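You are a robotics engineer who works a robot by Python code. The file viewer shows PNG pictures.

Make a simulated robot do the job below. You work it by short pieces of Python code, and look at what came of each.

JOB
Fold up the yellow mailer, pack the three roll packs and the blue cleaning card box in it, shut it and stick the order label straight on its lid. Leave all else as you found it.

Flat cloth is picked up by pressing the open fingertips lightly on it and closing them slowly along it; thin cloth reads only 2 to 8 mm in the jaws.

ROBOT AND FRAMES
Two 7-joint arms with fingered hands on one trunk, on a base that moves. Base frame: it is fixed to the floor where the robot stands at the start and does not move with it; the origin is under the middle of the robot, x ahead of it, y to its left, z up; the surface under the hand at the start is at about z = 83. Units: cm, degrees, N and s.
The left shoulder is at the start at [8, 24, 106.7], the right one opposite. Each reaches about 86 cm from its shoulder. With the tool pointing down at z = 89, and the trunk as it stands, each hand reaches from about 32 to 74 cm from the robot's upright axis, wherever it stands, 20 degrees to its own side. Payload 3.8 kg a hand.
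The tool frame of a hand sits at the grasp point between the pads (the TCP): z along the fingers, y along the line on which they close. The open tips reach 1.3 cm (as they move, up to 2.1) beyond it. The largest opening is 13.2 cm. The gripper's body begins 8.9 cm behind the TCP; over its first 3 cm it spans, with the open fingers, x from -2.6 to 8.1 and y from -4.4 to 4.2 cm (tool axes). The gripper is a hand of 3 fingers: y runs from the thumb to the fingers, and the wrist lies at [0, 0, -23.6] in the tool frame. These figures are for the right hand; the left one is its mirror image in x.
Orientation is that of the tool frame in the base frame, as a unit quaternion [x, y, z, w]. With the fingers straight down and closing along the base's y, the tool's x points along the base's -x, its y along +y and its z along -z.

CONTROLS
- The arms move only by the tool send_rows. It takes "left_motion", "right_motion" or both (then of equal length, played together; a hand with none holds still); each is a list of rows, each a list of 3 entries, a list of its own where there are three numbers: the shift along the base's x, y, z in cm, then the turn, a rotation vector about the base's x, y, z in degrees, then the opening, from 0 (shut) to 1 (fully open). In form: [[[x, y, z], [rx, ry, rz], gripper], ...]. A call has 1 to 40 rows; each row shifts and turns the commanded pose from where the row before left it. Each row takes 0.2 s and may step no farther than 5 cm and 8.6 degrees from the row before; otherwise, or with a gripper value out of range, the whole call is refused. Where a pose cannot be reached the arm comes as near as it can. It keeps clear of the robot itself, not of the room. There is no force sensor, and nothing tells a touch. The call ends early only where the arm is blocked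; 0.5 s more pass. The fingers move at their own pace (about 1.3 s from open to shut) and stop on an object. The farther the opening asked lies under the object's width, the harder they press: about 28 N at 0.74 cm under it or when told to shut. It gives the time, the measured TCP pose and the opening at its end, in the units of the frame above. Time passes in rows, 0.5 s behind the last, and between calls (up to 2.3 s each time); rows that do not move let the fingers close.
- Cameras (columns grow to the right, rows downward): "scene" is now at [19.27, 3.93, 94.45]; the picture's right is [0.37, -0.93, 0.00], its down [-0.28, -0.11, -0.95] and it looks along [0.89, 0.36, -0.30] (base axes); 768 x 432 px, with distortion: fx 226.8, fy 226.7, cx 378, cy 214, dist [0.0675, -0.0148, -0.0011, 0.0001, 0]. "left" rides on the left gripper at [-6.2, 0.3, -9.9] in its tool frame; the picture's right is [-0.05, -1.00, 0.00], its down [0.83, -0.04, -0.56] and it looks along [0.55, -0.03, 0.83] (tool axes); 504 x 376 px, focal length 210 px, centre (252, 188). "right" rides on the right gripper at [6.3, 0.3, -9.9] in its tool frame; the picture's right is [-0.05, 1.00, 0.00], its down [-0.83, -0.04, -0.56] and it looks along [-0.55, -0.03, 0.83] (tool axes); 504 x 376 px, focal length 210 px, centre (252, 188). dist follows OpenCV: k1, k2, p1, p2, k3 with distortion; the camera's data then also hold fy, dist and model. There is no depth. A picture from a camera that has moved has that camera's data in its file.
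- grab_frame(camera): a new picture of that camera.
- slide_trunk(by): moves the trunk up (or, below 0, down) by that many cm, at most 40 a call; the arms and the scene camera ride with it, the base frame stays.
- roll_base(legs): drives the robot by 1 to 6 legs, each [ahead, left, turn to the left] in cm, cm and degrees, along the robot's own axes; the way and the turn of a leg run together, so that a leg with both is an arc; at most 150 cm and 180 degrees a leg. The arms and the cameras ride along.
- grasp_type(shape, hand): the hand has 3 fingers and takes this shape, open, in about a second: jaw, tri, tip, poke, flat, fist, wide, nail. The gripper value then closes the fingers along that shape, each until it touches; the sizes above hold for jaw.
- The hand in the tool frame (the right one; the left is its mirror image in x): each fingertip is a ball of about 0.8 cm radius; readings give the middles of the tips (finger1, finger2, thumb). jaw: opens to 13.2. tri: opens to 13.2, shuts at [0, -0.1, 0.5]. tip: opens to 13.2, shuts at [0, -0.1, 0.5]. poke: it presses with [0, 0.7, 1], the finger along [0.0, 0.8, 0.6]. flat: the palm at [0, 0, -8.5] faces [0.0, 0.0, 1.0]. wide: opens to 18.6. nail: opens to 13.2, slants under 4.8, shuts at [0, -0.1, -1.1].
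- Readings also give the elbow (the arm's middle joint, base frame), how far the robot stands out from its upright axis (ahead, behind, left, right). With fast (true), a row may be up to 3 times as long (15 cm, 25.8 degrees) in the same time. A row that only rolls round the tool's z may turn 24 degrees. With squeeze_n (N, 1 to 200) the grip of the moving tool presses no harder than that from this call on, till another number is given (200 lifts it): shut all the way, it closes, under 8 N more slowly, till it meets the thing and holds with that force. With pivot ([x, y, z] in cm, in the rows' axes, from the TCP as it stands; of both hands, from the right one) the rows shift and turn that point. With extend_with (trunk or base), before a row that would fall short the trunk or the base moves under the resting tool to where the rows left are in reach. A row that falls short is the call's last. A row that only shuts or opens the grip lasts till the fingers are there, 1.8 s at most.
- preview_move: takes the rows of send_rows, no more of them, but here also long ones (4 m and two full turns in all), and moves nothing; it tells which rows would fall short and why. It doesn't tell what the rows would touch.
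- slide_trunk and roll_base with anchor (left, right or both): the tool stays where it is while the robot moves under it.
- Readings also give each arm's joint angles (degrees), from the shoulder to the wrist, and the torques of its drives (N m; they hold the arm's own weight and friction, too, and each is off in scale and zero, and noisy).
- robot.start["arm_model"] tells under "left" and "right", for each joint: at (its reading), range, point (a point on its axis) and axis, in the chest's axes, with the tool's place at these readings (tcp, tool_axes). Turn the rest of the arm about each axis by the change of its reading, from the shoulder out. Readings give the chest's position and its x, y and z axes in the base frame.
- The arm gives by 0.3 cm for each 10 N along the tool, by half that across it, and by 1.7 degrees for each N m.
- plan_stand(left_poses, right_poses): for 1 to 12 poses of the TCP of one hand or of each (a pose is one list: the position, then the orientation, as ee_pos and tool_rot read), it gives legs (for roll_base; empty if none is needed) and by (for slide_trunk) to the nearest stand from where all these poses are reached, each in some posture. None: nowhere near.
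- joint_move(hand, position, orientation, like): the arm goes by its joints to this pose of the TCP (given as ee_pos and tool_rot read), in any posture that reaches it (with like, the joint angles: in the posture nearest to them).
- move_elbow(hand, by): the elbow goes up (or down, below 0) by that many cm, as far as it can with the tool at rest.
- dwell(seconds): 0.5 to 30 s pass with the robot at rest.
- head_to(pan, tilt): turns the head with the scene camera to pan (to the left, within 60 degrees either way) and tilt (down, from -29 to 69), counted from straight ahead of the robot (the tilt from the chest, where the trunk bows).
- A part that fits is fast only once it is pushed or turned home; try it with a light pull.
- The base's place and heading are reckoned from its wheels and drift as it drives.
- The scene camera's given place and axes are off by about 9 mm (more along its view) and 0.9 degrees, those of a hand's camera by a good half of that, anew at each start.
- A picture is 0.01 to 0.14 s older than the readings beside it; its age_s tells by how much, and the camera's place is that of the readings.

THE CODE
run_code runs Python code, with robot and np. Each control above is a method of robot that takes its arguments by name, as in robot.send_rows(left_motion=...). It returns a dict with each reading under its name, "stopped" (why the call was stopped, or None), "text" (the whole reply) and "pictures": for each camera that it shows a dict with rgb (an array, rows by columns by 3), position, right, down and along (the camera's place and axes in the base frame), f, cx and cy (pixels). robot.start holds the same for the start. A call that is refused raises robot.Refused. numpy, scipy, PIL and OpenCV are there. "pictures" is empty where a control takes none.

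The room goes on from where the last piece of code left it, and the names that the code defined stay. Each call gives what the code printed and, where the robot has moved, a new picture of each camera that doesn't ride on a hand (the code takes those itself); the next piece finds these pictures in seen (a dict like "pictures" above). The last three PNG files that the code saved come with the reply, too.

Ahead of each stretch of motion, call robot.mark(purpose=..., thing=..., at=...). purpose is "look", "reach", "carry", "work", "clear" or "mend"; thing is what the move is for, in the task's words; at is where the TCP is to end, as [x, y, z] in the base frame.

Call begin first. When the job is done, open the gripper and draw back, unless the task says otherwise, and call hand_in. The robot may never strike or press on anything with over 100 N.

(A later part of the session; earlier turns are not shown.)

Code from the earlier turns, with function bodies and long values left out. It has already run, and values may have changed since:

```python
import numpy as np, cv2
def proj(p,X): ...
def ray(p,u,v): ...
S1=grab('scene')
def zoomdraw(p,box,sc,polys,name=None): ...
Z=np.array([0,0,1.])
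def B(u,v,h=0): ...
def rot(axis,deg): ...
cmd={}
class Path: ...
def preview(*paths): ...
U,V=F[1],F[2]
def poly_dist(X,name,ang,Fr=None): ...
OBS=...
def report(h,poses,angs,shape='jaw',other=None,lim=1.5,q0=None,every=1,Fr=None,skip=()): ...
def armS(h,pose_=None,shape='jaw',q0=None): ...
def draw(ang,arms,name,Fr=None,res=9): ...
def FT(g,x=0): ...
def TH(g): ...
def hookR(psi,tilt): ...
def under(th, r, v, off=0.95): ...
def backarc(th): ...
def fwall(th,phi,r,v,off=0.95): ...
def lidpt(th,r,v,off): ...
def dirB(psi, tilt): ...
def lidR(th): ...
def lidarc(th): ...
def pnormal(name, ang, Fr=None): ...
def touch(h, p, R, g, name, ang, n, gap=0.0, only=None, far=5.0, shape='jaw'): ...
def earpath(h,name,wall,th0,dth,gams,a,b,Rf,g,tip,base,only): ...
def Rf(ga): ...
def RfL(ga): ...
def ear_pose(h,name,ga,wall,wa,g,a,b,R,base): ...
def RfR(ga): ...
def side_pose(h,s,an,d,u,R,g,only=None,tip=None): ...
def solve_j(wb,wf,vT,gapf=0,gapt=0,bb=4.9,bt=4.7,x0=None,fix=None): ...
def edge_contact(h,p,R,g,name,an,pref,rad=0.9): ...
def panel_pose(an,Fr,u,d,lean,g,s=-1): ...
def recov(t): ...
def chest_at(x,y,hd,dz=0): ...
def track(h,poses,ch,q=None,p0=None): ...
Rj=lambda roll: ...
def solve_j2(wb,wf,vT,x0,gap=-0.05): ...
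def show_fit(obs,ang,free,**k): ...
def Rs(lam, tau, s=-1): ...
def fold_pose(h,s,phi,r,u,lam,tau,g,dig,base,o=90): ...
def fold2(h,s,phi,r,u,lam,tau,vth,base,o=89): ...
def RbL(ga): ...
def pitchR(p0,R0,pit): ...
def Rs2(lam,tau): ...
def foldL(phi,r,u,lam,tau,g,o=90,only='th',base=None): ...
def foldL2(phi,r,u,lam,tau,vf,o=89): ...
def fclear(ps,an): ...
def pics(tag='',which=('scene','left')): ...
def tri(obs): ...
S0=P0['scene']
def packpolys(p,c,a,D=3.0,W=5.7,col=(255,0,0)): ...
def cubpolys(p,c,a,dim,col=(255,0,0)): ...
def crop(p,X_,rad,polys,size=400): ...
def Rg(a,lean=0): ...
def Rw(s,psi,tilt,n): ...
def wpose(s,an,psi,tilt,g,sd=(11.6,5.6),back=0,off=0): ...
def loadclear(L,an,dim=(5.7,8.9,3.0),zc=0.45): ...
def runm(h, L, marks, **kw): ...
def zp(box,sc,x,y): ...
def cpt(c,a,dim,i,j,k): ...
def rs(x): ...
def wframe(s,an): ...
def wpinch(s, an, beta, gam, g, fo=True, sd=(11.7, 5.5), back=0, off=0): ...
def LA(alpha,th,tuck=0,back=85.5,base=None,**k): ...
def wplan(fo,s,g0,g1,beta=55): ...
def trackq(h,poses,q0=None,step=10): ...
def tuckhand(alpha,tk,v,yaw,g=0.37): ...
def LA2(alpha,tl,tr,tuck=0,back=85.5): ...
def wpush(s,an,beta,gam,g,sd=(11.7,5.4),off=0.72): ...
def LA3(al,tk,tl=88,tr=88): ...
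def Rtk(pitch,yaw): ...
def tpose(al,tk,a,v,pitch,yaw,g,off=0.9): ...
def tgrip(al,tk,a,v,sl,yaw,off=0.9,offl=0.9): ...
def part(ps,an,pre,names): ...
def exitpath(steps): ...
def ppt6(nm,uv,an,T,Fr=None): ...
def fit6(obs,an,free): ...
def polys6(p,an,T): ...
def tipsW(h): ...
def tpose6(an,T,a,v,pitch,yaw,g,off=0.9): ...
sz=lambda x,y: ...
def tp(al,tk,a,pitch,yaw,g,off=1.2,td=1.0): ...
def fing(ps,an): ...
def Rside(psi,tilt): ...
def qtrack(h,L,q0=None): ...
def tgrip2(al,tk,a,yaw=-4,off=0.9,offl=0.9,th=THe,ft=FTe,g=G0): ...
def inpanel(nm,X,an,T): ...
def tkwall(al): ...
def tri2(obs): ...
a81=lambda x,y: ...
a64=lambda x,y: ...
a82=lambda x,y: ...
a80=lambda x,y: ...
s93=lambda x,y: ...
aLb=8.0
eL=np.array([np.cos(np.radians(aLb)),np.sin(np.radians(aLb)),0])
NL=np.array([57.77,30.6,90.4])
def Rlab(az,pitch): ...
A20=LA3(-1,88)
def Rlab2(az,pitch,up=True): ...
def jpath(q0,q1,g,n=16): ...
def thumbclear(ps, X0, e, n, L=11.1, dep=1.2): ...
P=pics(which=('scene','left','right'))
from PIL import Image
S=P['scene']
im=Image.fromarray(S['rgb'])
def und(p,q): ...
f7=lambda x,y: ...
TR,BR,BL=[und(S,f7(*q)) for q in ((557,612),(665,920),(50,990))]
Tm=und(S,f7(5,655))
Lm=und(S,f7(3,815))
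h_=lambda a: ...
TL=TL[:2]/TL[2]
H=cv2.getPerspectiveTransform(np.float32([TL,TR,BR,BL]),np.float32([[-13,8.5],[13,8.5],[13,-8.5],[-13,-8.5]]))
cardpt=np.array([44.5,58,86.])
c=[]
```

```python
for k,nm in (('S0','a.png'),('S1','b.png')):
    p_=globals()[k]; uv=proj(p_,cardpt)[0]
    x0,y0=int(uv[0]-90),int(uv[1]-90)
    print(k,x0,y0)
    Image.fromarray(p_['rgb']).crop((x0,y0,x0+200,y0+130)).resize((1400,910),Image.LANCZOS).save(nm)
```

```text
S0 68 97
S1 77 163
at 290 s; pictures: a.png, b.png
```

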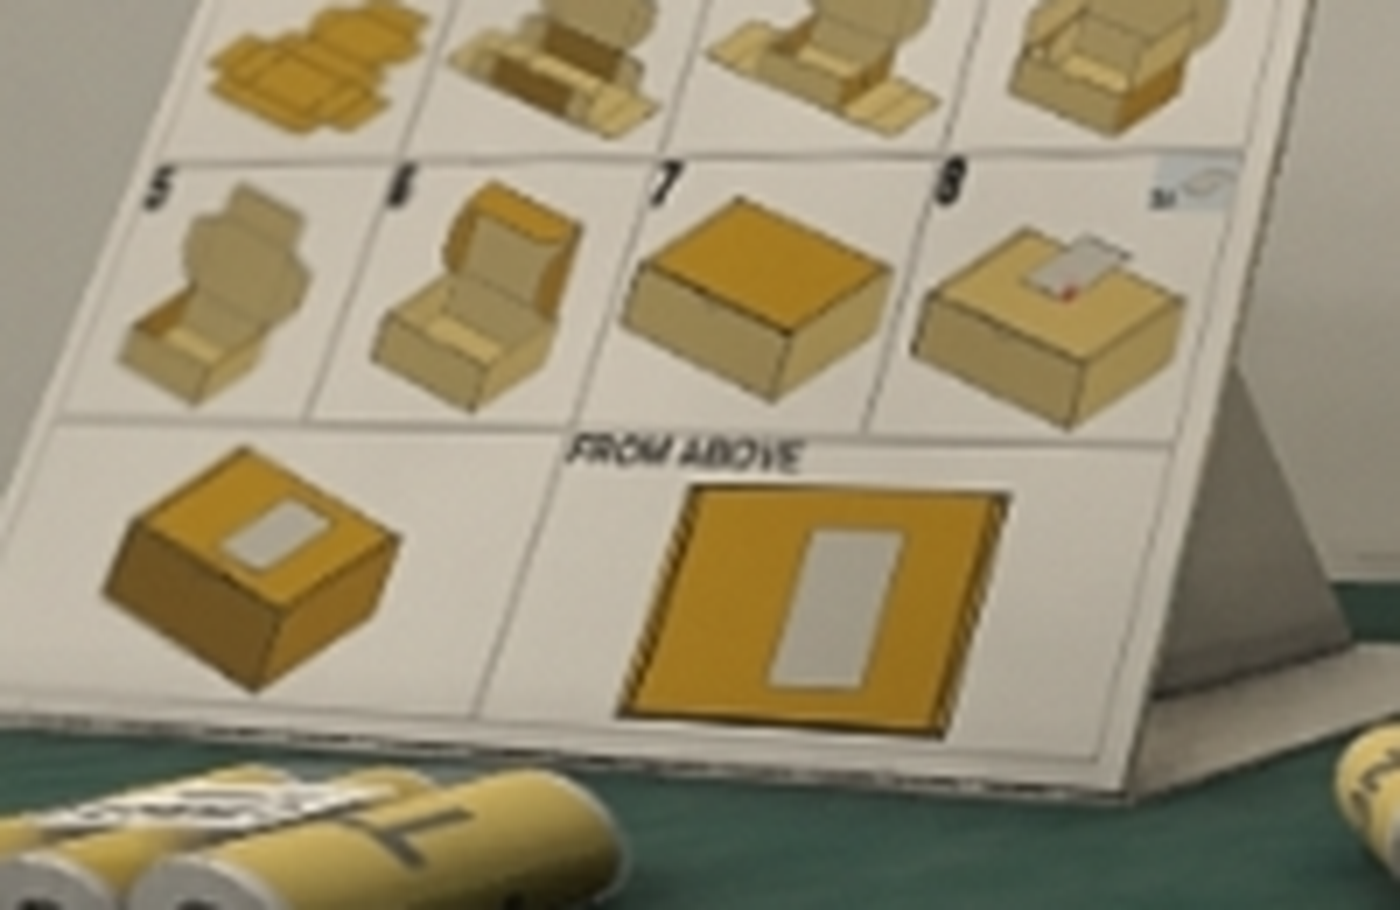

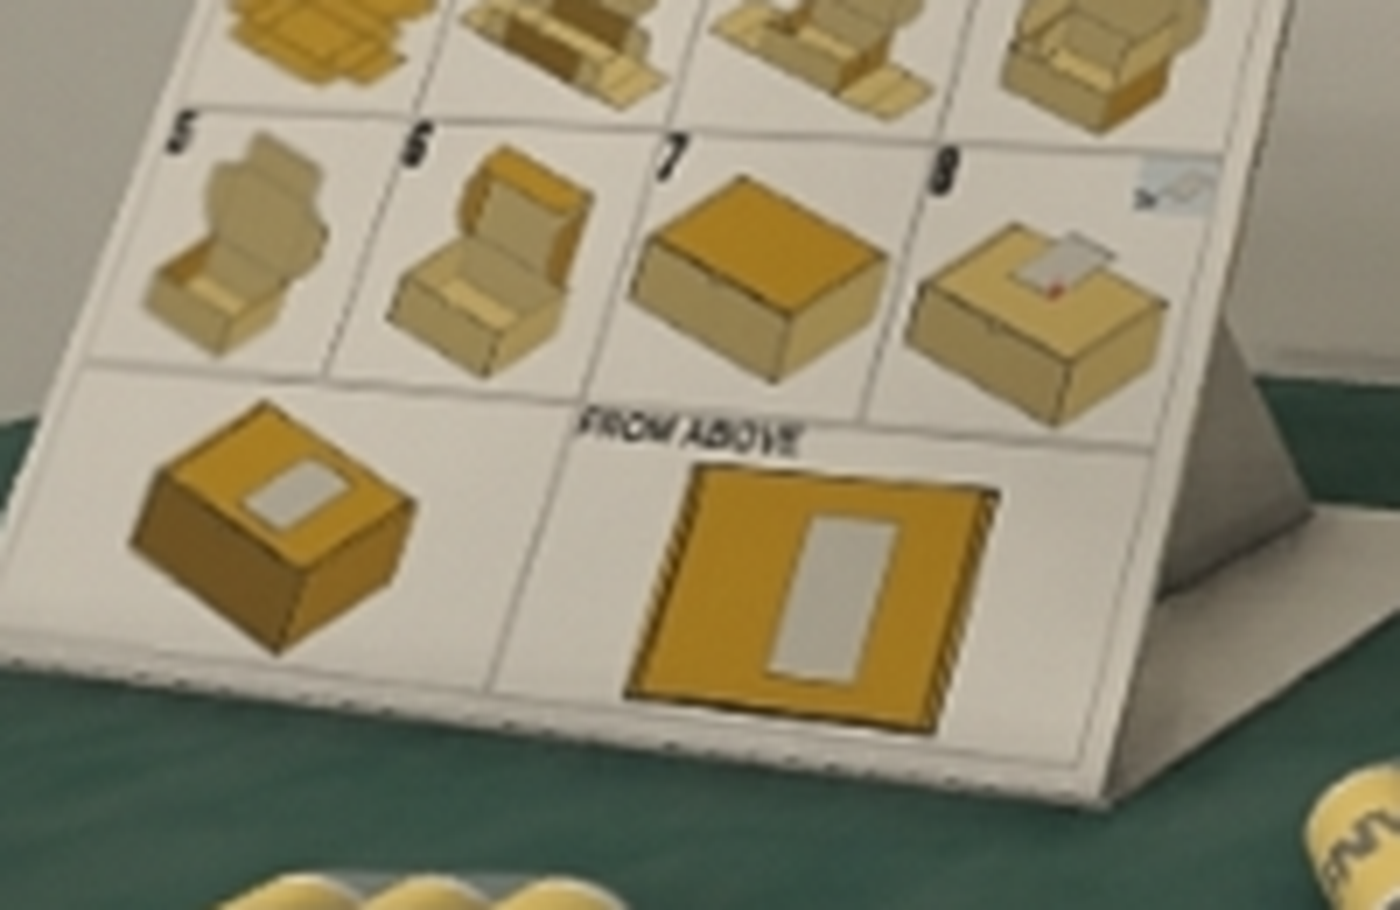

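```python
for p_,(x0,y0),bx,lb in ((S0,(68,97),((690,484),(1012,492),(942,740),(617,717)),((815,526),(905,531),(862,692),(768,686))),
                       (S1,(77,163),((696,463),(1000,489),(934,735),(626,697)),((814,511),(902,520),(853,686),(765,675)))):
    f7=lambda x,y:(x0+x/7-0.5,y0+y/7-0.5)
    H=cv2.getPerspectiveTransform(np.float32([und(p_,f7(*q)) for q in bx]),np.float32([[-13,8.4],[13,8.4],[13,-8.4],[-13,-8.4]]))
    X_=np.array([(lambda x:x[:2]/x[2])(H@h_(und(p_,f7(*q)))) for q in lb]); print(X_.round(2),X_.mean(0).round(2))
```

```text
[[-1.61  5.65]
 [ 5.63  5.5 ]
 [ 5.94 -5.59]
 [-1.52 -5.58]] [ 2.11 -0.01]
[[-1.73  5.74]
 [ 5.75  5.67]
 [ 5.51 -5.85]
 [-1.9  -5.8 ]] [ 1.91 -0.06]
at 290 s; pictures: none, as the robot has not moved
```

```python
RL=Rlab(aLb,27)
pG=NL+1.3*eL-0.45*RL[:,2]; pPre=pG-4.5*eL
p0=cmd['left'][0]
PL=Path('left').to(p0+2*Z,n=1).curve([p0+6*Z,B(2,14,18),pPre-7*eL+2*Z,pPre],RL,0.27,n=16,r1=0.9)
preview(PL)
q=report('left',PL.L,A20,lim=2.5,other=armS('right'))
print(pG,pPre)
```

```text
17 rows: every row is in reach
left fingertips at the last pose, as now bent (base frame): [[57.1, 29.2, 94.7], [56.7, 31.6, 94.6], [52.6, 29.8, 86.2]]
0 [-7.6 -3.1 11.2] q [103, 15, -80, 75, -88, 84, -89]  {'lid': (1.67, 'f1d')}
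1 [-6.6 -1.5 13.1] q [105, 19, -80, 81, -89, 85, -86]  {}
2 [-5.3  0.8 14. ] q [106, 23, -81, 87, -92, 84, -84]  {}
3 [-3.8  3.3 14.4] q [106, 28, -83, 93, -96, 84, -82]  {}
4 [-2.3  5.7 14.6] q [106, 32, -84, 98, -100, 83, -80]  {}
5 [-0.8  8.1 14.6] q [106, 36, -86, 102, -104, 82, -78]  {}
6 [ 0.8 10.4 14.5] q [105, 39, -88, 106, -109, 82, -76]  {}
7 [ 2.4 12.8 14.2] q [105, 42, -90, 109, -115, 81, -74]  {'sL': (2.46, 'thd')}
8 [ 4.  15.1 13.8] q [104, 45, -92, 112, -121, 80, -73]  {}
9 [ 5.6 17.4 13.4] q [103, 48, -95, 114, -127, 79, -71]  {}
10 [ 7.3 19.6 12.8] q [101, 51, -97, 115, -134, 79, -69]  {}
11 [ 9.1 21.7 12.1] q [99, 53, -99, 115, -141, 78, -68]  {}
12 [10.9 23.7 11.3] q [97, 54, -102, 114, -148, 76, -66]  {}
13 [12.8 25.7 10.5] q [94, 55, -103, 113, -156, 75, -64]  {}
14 [14.9 27.4  9.5] q [99, 54, -114, 109, -161, 72, -55]  {}
15 [17.1 28.9  8.5] q [109, 46, -133, 104, -161, 64, -39]  {}
16 [19.7 29.7  7.6] q [109, 43, -137, 98, -161, 58, -36]  {}
[58.6602976  30.72512317 90.60429572] [54.20409129 30.09884421 90.60429572]
at 290 s; pictures: scene
```

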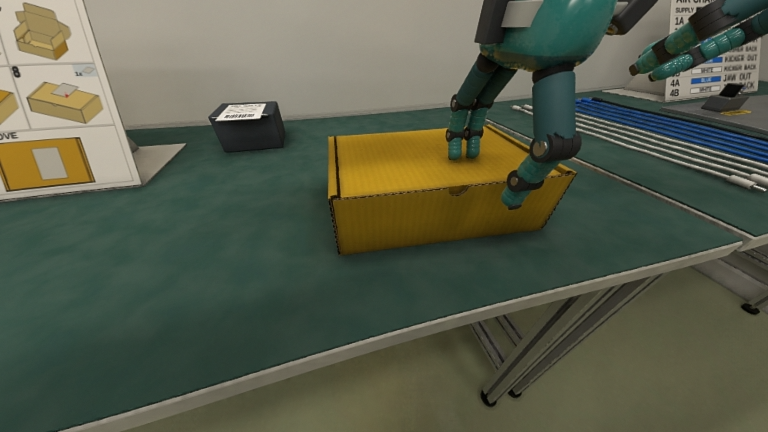

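```python
RL=Rlab(aLb,29)
pG=NL+1.3*eL-0.45*RL[:,2]; pPre=pG-4.5*eL
p0=cmd['left'][0]
PL=Path('left').to(p0+2*Z,n=1).curve([p0+6*Z,B(2,14,18),pPre-7*eL+2*Z,pPre],RL,0.27,n=16,r1=0.9)
r=runm('left',PL.L,[(0,'reach','order label')])
P=pics(which=('scene','left','right'))
S60,L60,R60=P['scene'],P['left'],P['right']
```

```text
t 293.5 rows 17 stopped: None
  left box [19.81 29.61  7.67] meas-cmd [ 0.15 -0.06  0.05] drot [ 0.2  0.1 -0.2] w 3.74 tips [[-1.16, 2.52, 0.5], [1.21, 2.61, 0.51], [-0.02, -2.79, 0.29]] q [88.9, 55.4, -103.7, 97.9, -163.6, 63.5, -64.9]
  right box [ -4.15 -20.45  17.62] meas-cmd [-0.15  0.05  0.12] drot [ 0.3 -0.1  0. ] w 1.12 tips [[1.19, 1.47, 0.47], [-1.18, 1.34, 0.59], [-0.05, -1.42, 0.41]] q [42.5, 87.4, -31.8, 121.7, 75.7, -47.4, 110.9]
at 293 s; pictures: scene, s.png, l.png, r.png
```

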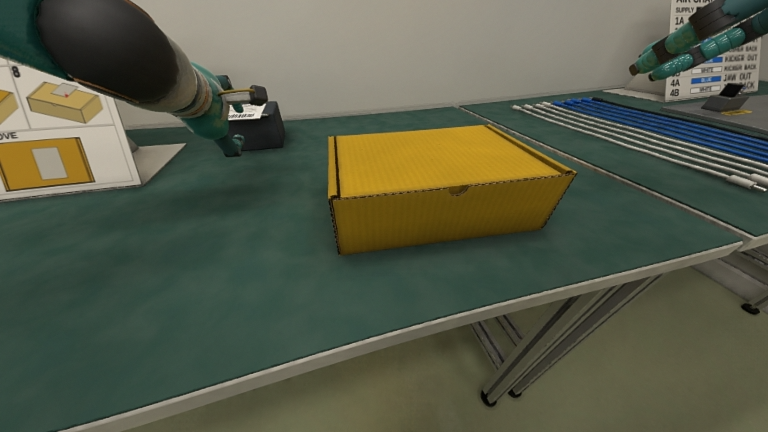

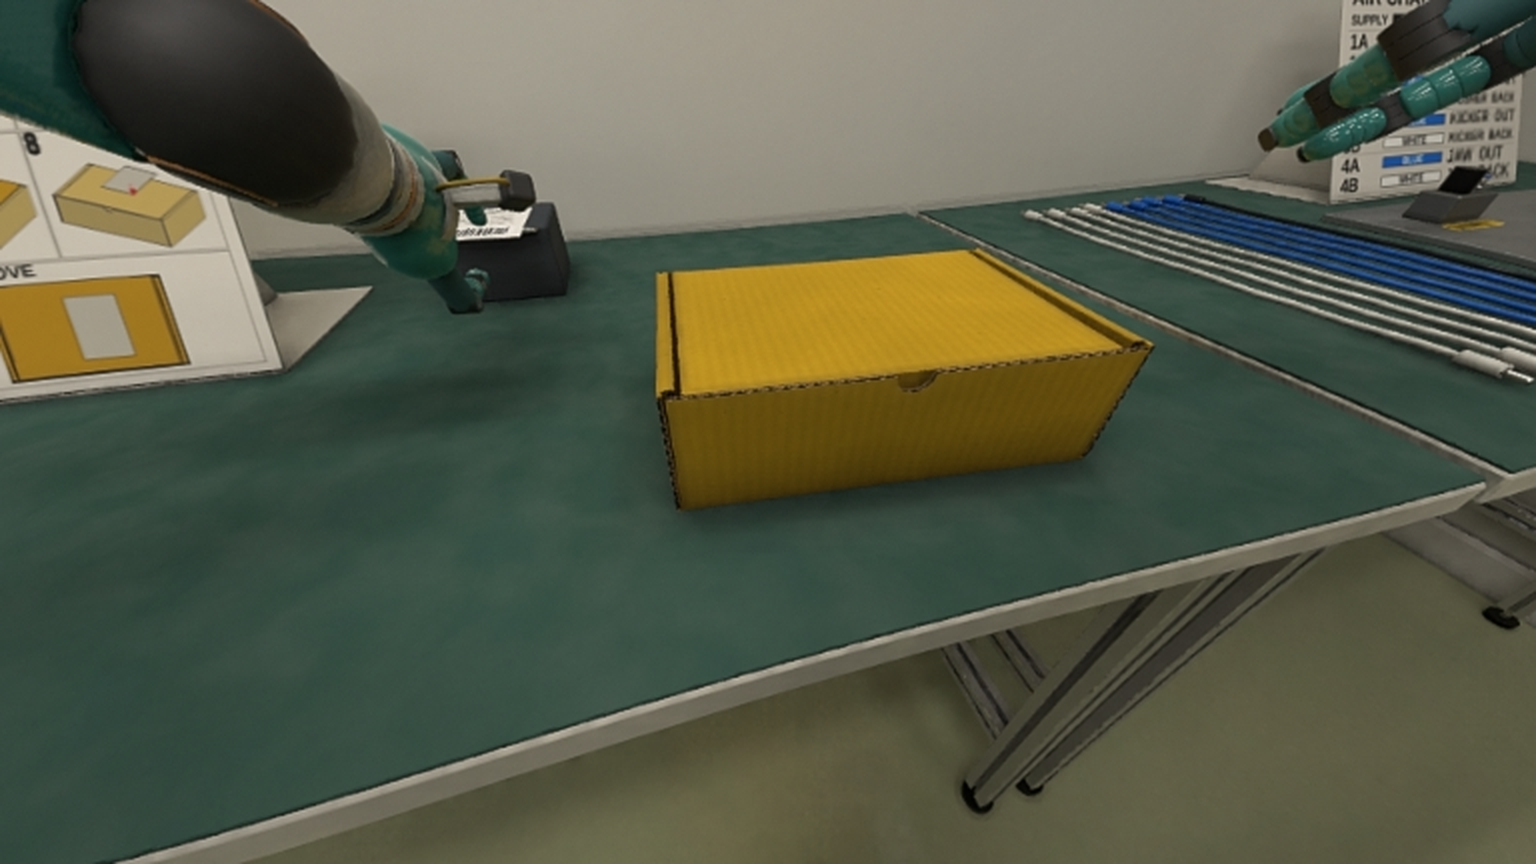

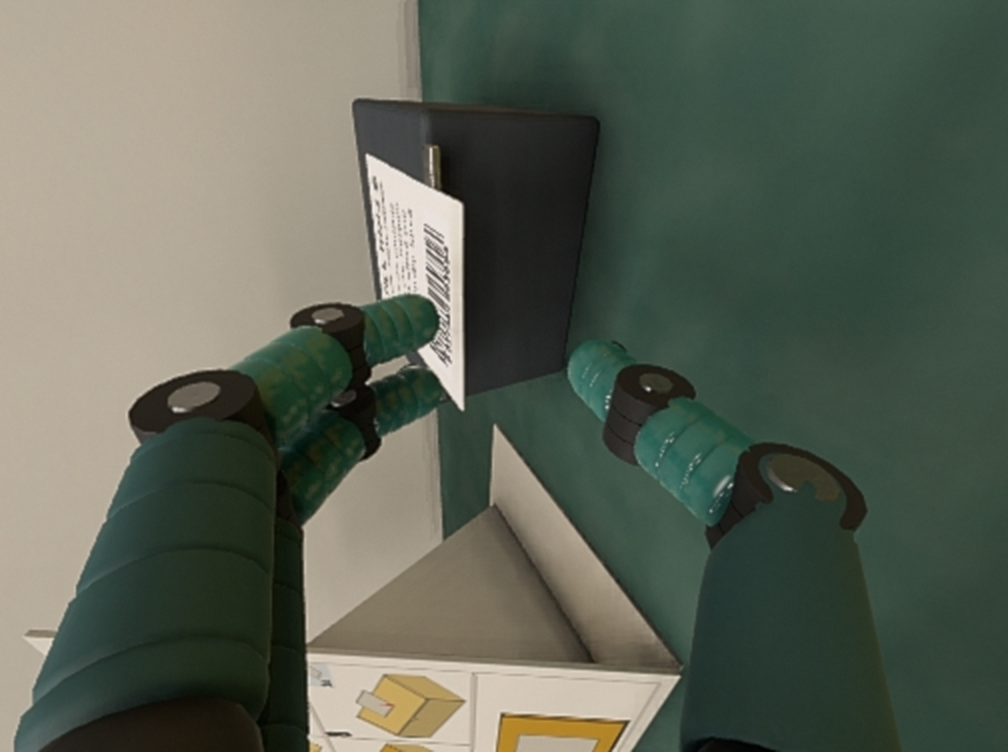

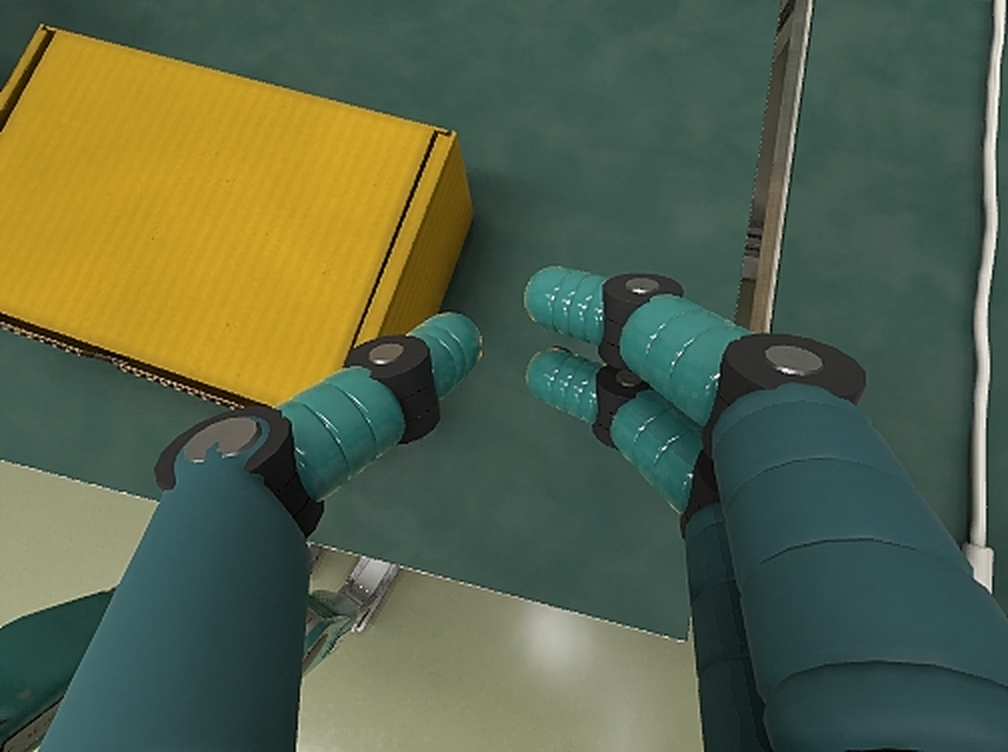

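```python
nL=np.cross(Z,eL)
def labpoly(N,az,pitch=0,Ln=11.1,W=7.6,roll=0):
    e=np.array([np.cos(np.radians(az)),np.sin(np.radians(az)),0]); n=np.cross(Z,e); e=np.cos(np.radians(pitch))*e-np.sin(np.radians(pitch))*Z
    n=rot(e,roll)@n
    return np.array([N-n*W/2,N-n*W/2+e*Ln,N+n*W/2+e*Ln,N+n*W/2,N-n*W/2])
zoomdraw(L60,(160,40,320,220),6,[(proj(L60,labpoly(NL,aLb)),(255,0,0))]+[(proj(L60,t+0.8*np.array([np.cos(a)*L60['right']+np.sin(a)*L60['down'] for a in np.linspace(0,6.3,30)])),(255,255,0)) for t in tipsW('left')],'a.png')
zoomdraw(S,(200,90,300,160),12,[(proj(S,labpoly(NL,aLb)),(255,0,0))],'b.png')
zoomdraw(L60,(160,40,320,220),6,[],'c.png')
```

```text
at 293 s; pictures: a.png, b.png, c.png
```

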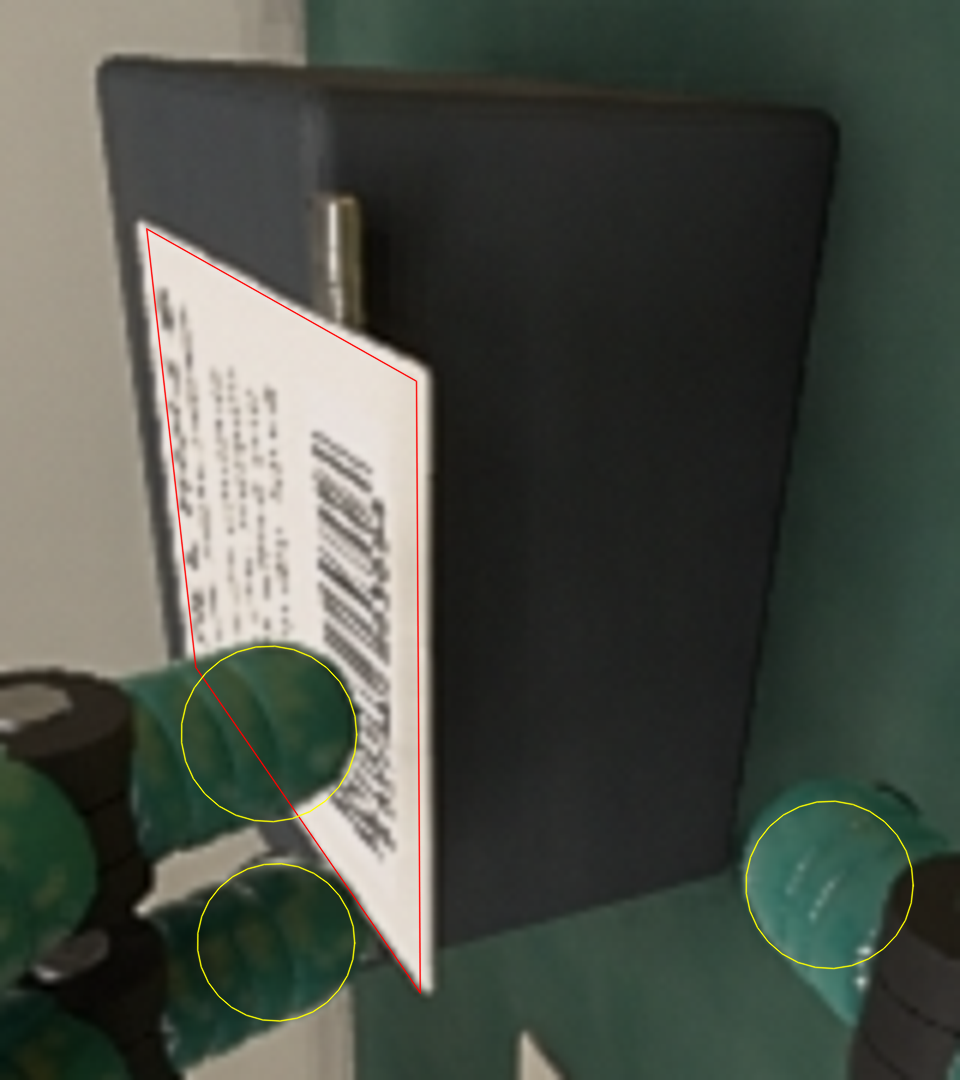

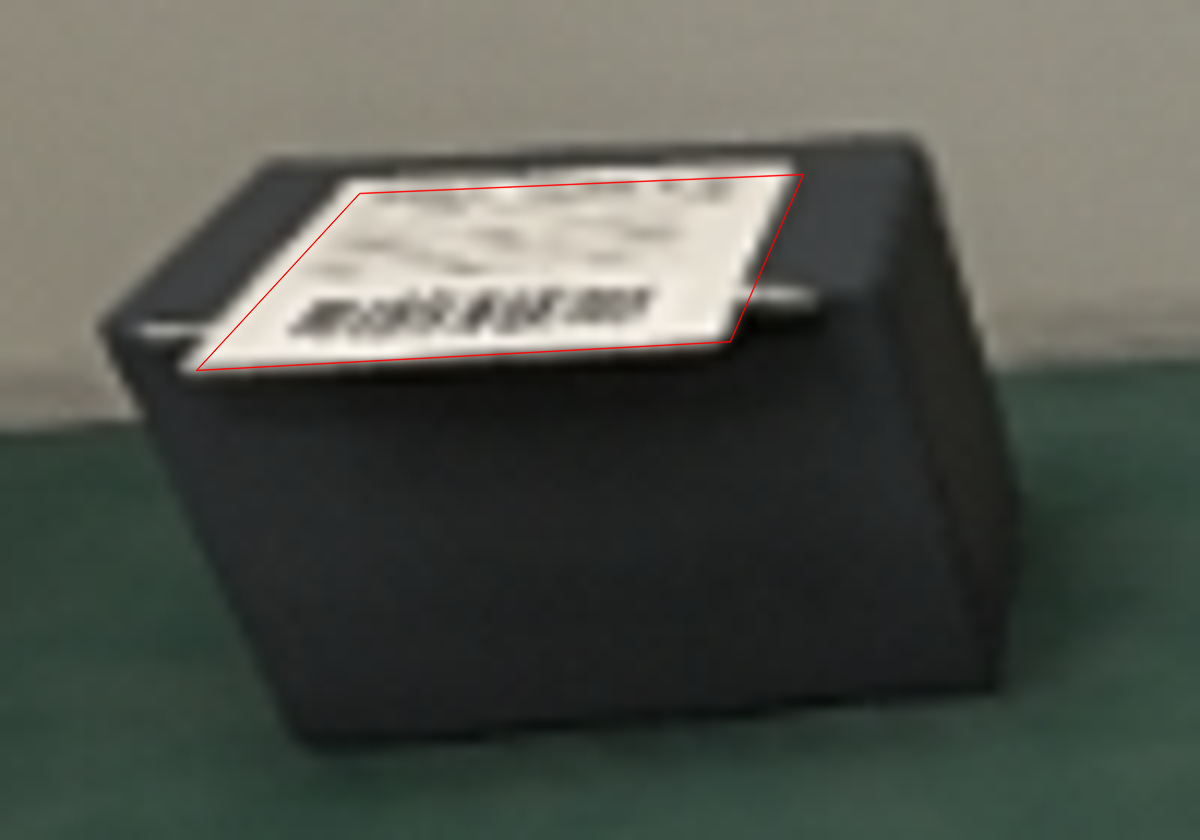

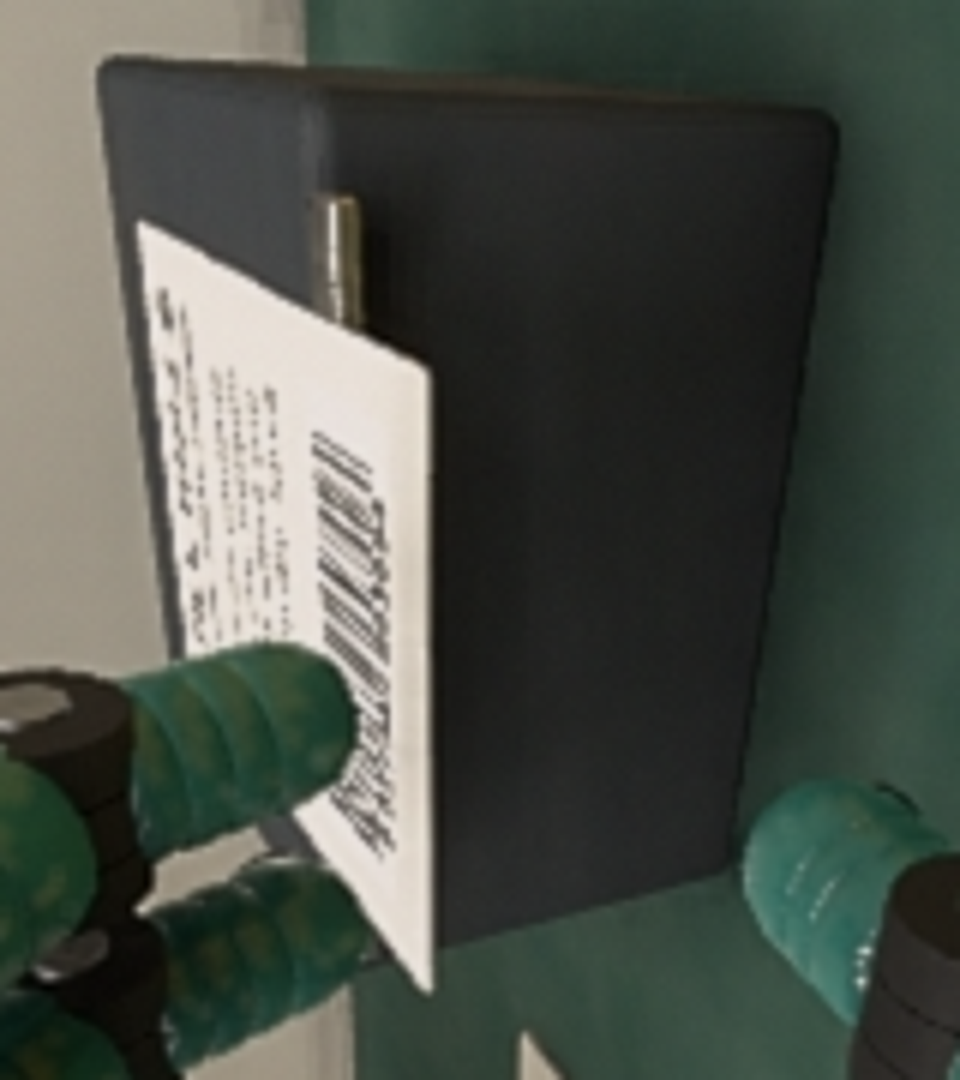

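```python
PL=Path('left').to(pPre+2.5*eL,g=0.22,n=1).to(pG-0.6*eL,g=0.17,n=1).to(pG,g=0.13,n=1).wait(1).to(g=0.08,n=1).to(g=0.04,n=1).to(g=0.0,n=1).wait(1)
preview(PL)
r=runm('left',PL.L,[(0,'reach','order label')],squeeze_n=10)
P=pics(which=('scene','left'))
S61,L61=P['scene'],P['left']
zoomdraw(L61,(120,20,360,290),4,[(proj(L61,labpoly(NL,aLb)),(255,0,0))],'a.png')
```

```text
8 rows: every row is in reach
left fingertips at the last pose, as now bent (base frame): [[60.7, 29.7, 92.6], [60.3, 32.1, 92.6], [57.9, 30.5, 88.1]]
t 296.2 rows 8 stopped: None
  left box [24.36 29.98  7.74] meas-cmd [ 0.21 -0.05  0.12] drot [0.2 0.  0. ] w 0.61 tips [[-1.17, 0.91, 0.36], [1.21, 0.96, 0.41], [0.03, -0.71, 0.17]] q [88.8, 52.3, -103.0, 86.5, -161.2, 55.7, -68.4]
  right box [ -4.16 -20.46  17.59] meas-cmd [-0.16  0.04  0.09] drot [ 0.2  0.  -0. ] w 1.12 tips [[1.19, 1.47, 0.47], [-1.18, 1.34, 0.59], [-0.05, -1.42, 0.41]] q [42.5, 87.4, -31.8, 121.7, 75.7, -47.3, 110.9]
at 296 s; pictures: scene, s.png, l.png, a.png
```

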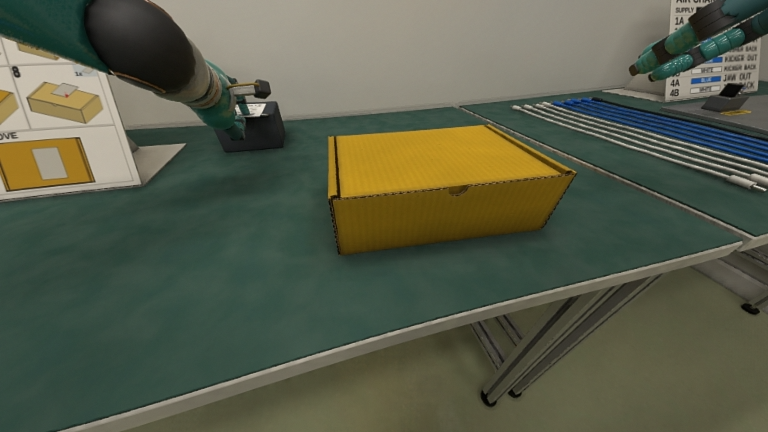

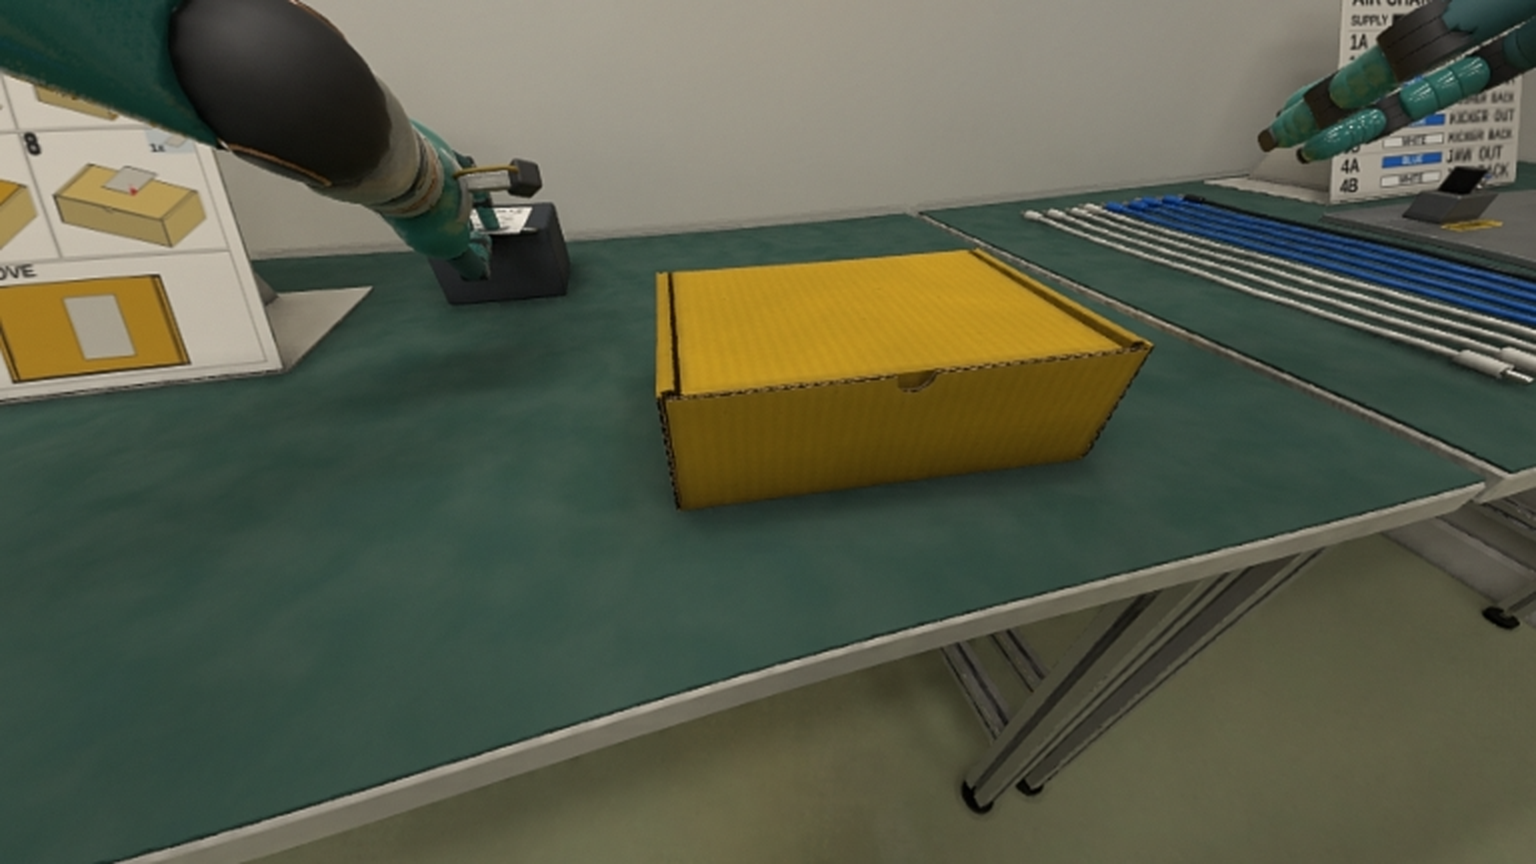

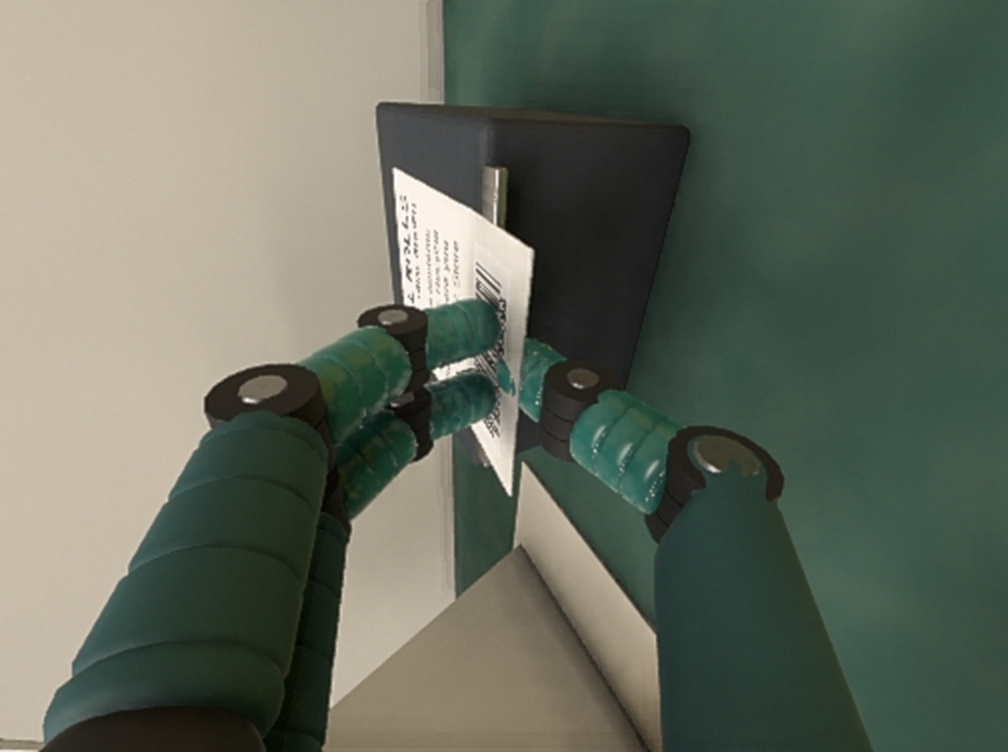

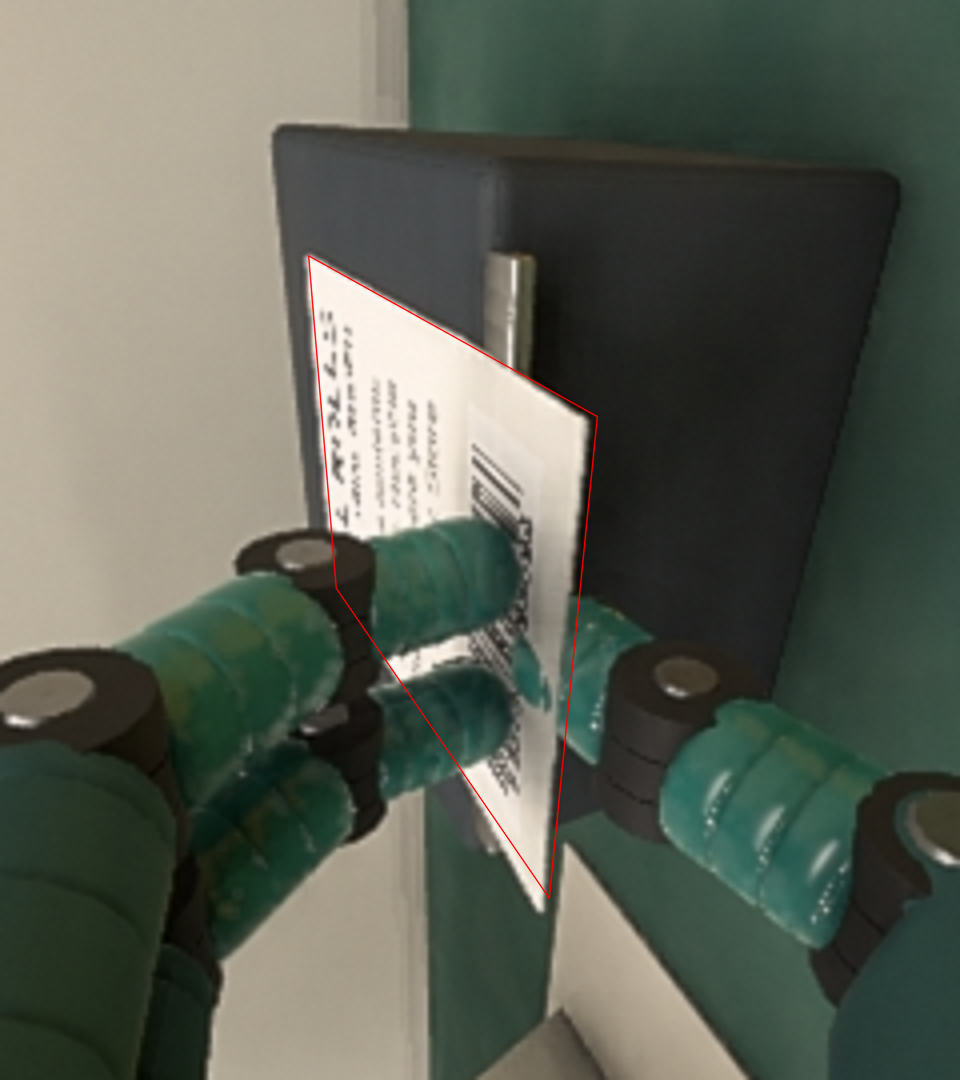

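```python
PL=Path('left').to(pG+0.8*Z,n=1).to(pG+1.9*Z+0.1*eL,n=1).to(pG+3.2*Z+0.3*eL,n=1)
r=runm('left',PL.L,[(0,'carry','order label')])
P=pics(which=('scene','left'))
S62,L62=P['scene'],P['left']
zoomdraw(L62,(120,20,360,290),4,[(proj(L62,labpoly(NL,aLb)),(255,0,0))],'a.png')
zoomdraw(S62,(200,60,310,160),10,[(proj(S62,labpoly(NL,aLb)),(255,0,0))],'b.png')
```

```text
t 297.3 rows 3 stopped: None
  left box [24.61 29.96 10.77] meas-cmd [ 0.16 -0.1  -0.05] drot [-0.   0.2 -0. ] w 0.39 tips [[-1.16, 0.74, 0.44], [1.2, 0.74, 0.44], [0.03, -0.65, 0.24]] q [91.9, 54.4, -102.4, 88.6, -157.4, 56.0, -71.6]
  right box [ -4.15 -20.46  17.58] meas-cmd [-0.15  0.04  0.08] drot [ 0.2  0.  -0. ] w 1.12 tips [[1.19, 1.47, 0.47], [-1.18, 1.34, 0.59], [-0.05, -1.42, 0.41]] q [42.5, 87.4, -31.8, 121.7, 75.7, -47.3, 110.9]
at 297 s; pictures: scene, l.png, a.png, b.png
```

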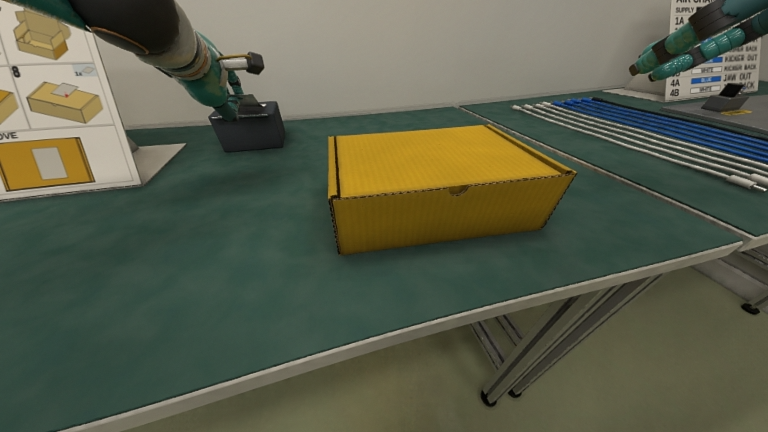

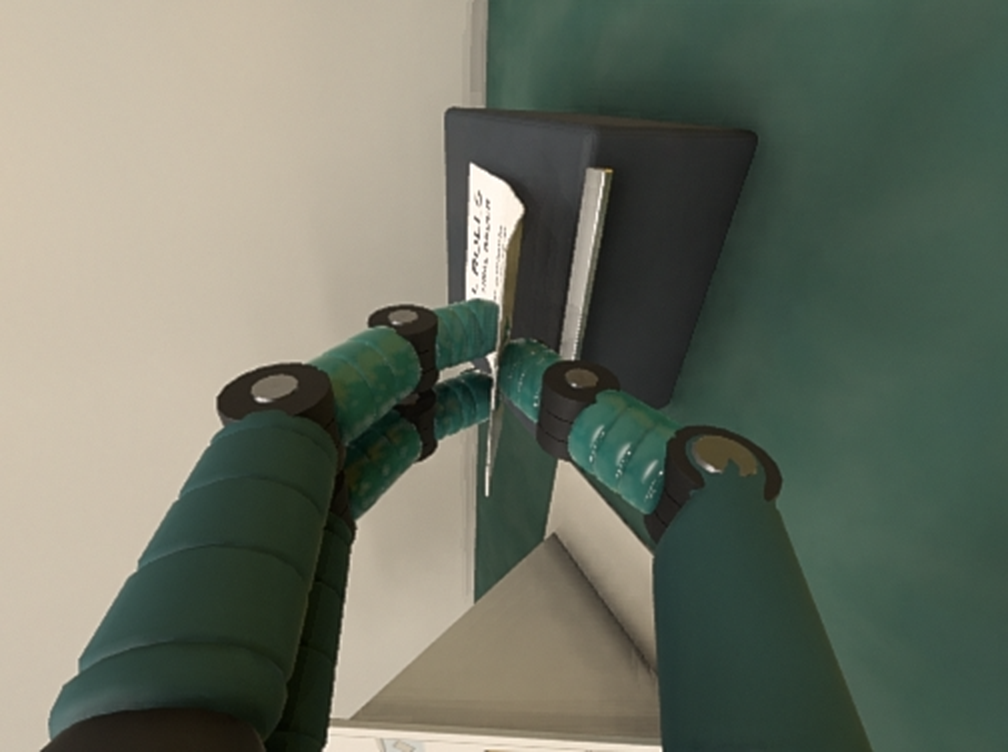

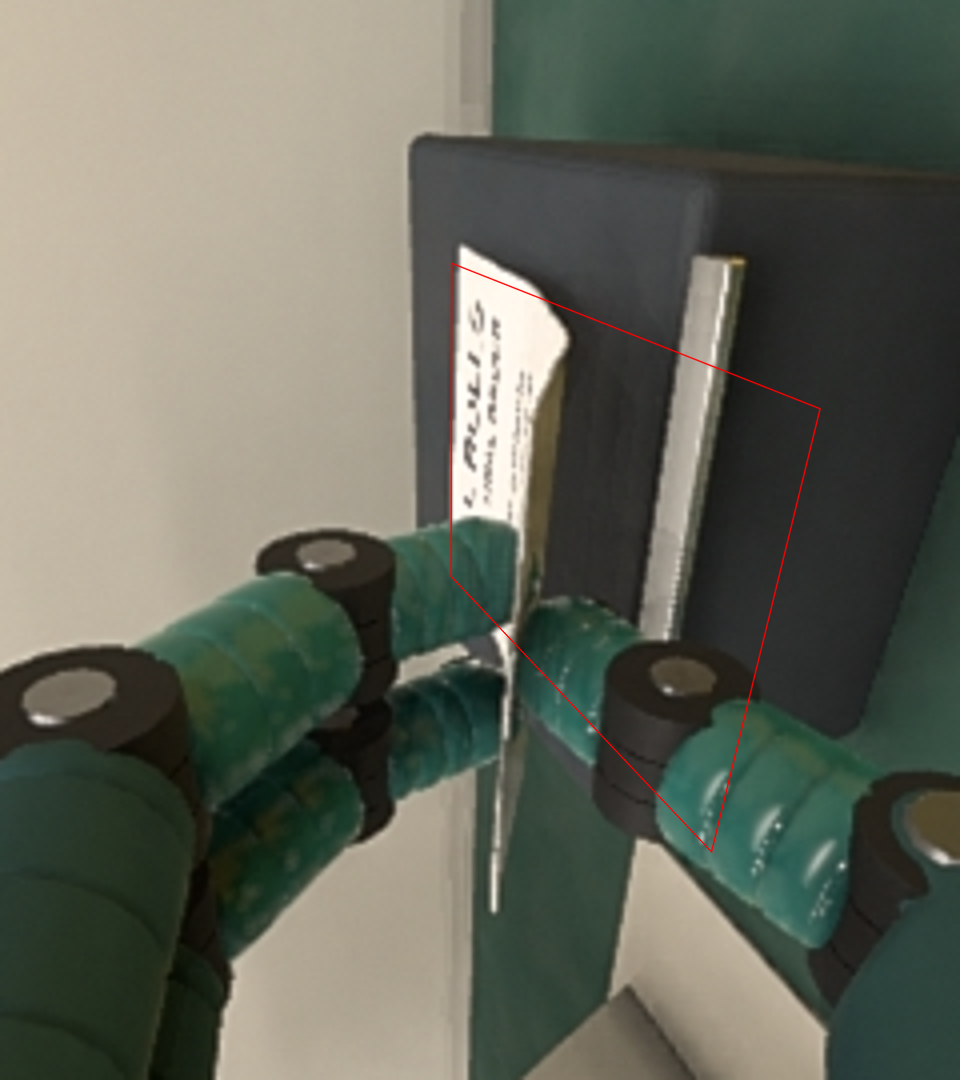

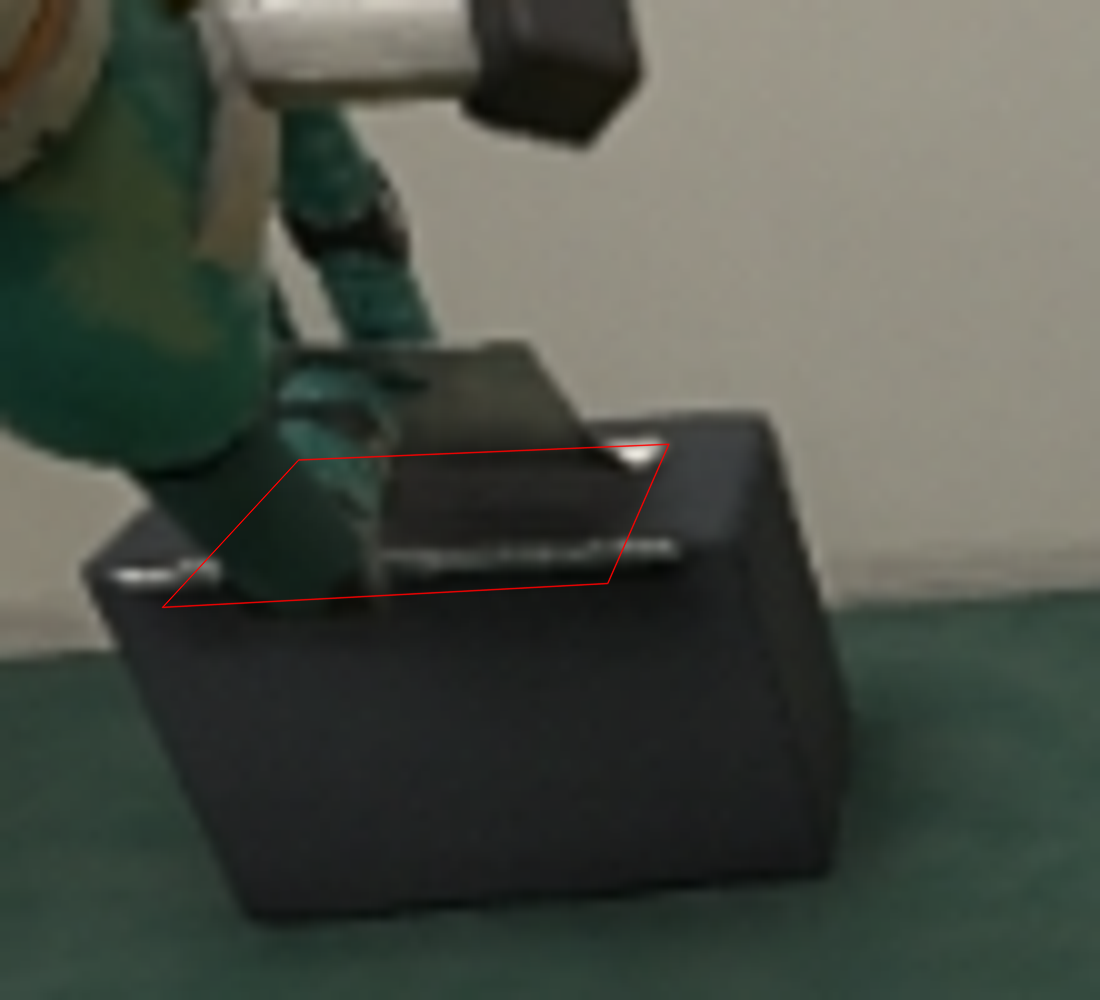

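```python
p0=cmd['left'][0]
R1_=Rlab(6.5,30)
PL=Path('left').curve([p0+5*Z,pG+10.5*Z-1*eL,pG+11*Z-7*eL-5*V],R1_,n=7,r0=0.3)
preview(PL)
r=runm('left',PL.L,[(0,'carry','order label')])
P=pics(which=('scene','left','right'))
S63,L63,R63=P['scene'],P['left'],P['right']
zoomdraw(L63,(120,20,400,290),4,[],'a.png')
zoomdraw(S63,(180,0,340,160),6,[],'b.png')
```

```text
7 rows: every row is in reach
left fingertips at the last pose, as now bent (base frame): [[53.0, 23.6, 102.0], [52.8, 26.0, 102.1], [52.1, 24.7, 101.0]]
t 299.1 rows 7 stopped: None
  left box [17.23 24.46 18.55] meas-cmd [ 0.06 -0.   -0.07] drot [0.4 0.  0.2] w 0.28 tips [[-1.16, 0.74, 0.44], [1.2, 0.74, 0.44], [0.03, -0.65, 0.24]] q [102.0, 57.0, -100.6, 107.4, -148.6, 71.2, -72.2]
  right box [ -4.16 -20.47  17.59] meas-cmd [-0.16  0.03  0.09] drot [ 0.2  0.  -0. ] w 1.12 tips [[1.19, 1.47, 0.47], [-1.18, 1.34, 0.59], [-0.05, -1.42, 0.41]] q [42.4, 87.2, -31.9, 121.6, 75.7, -47.4, 110.9]
at 299 s; pictures: scene, r.png, a.png, b.png
```

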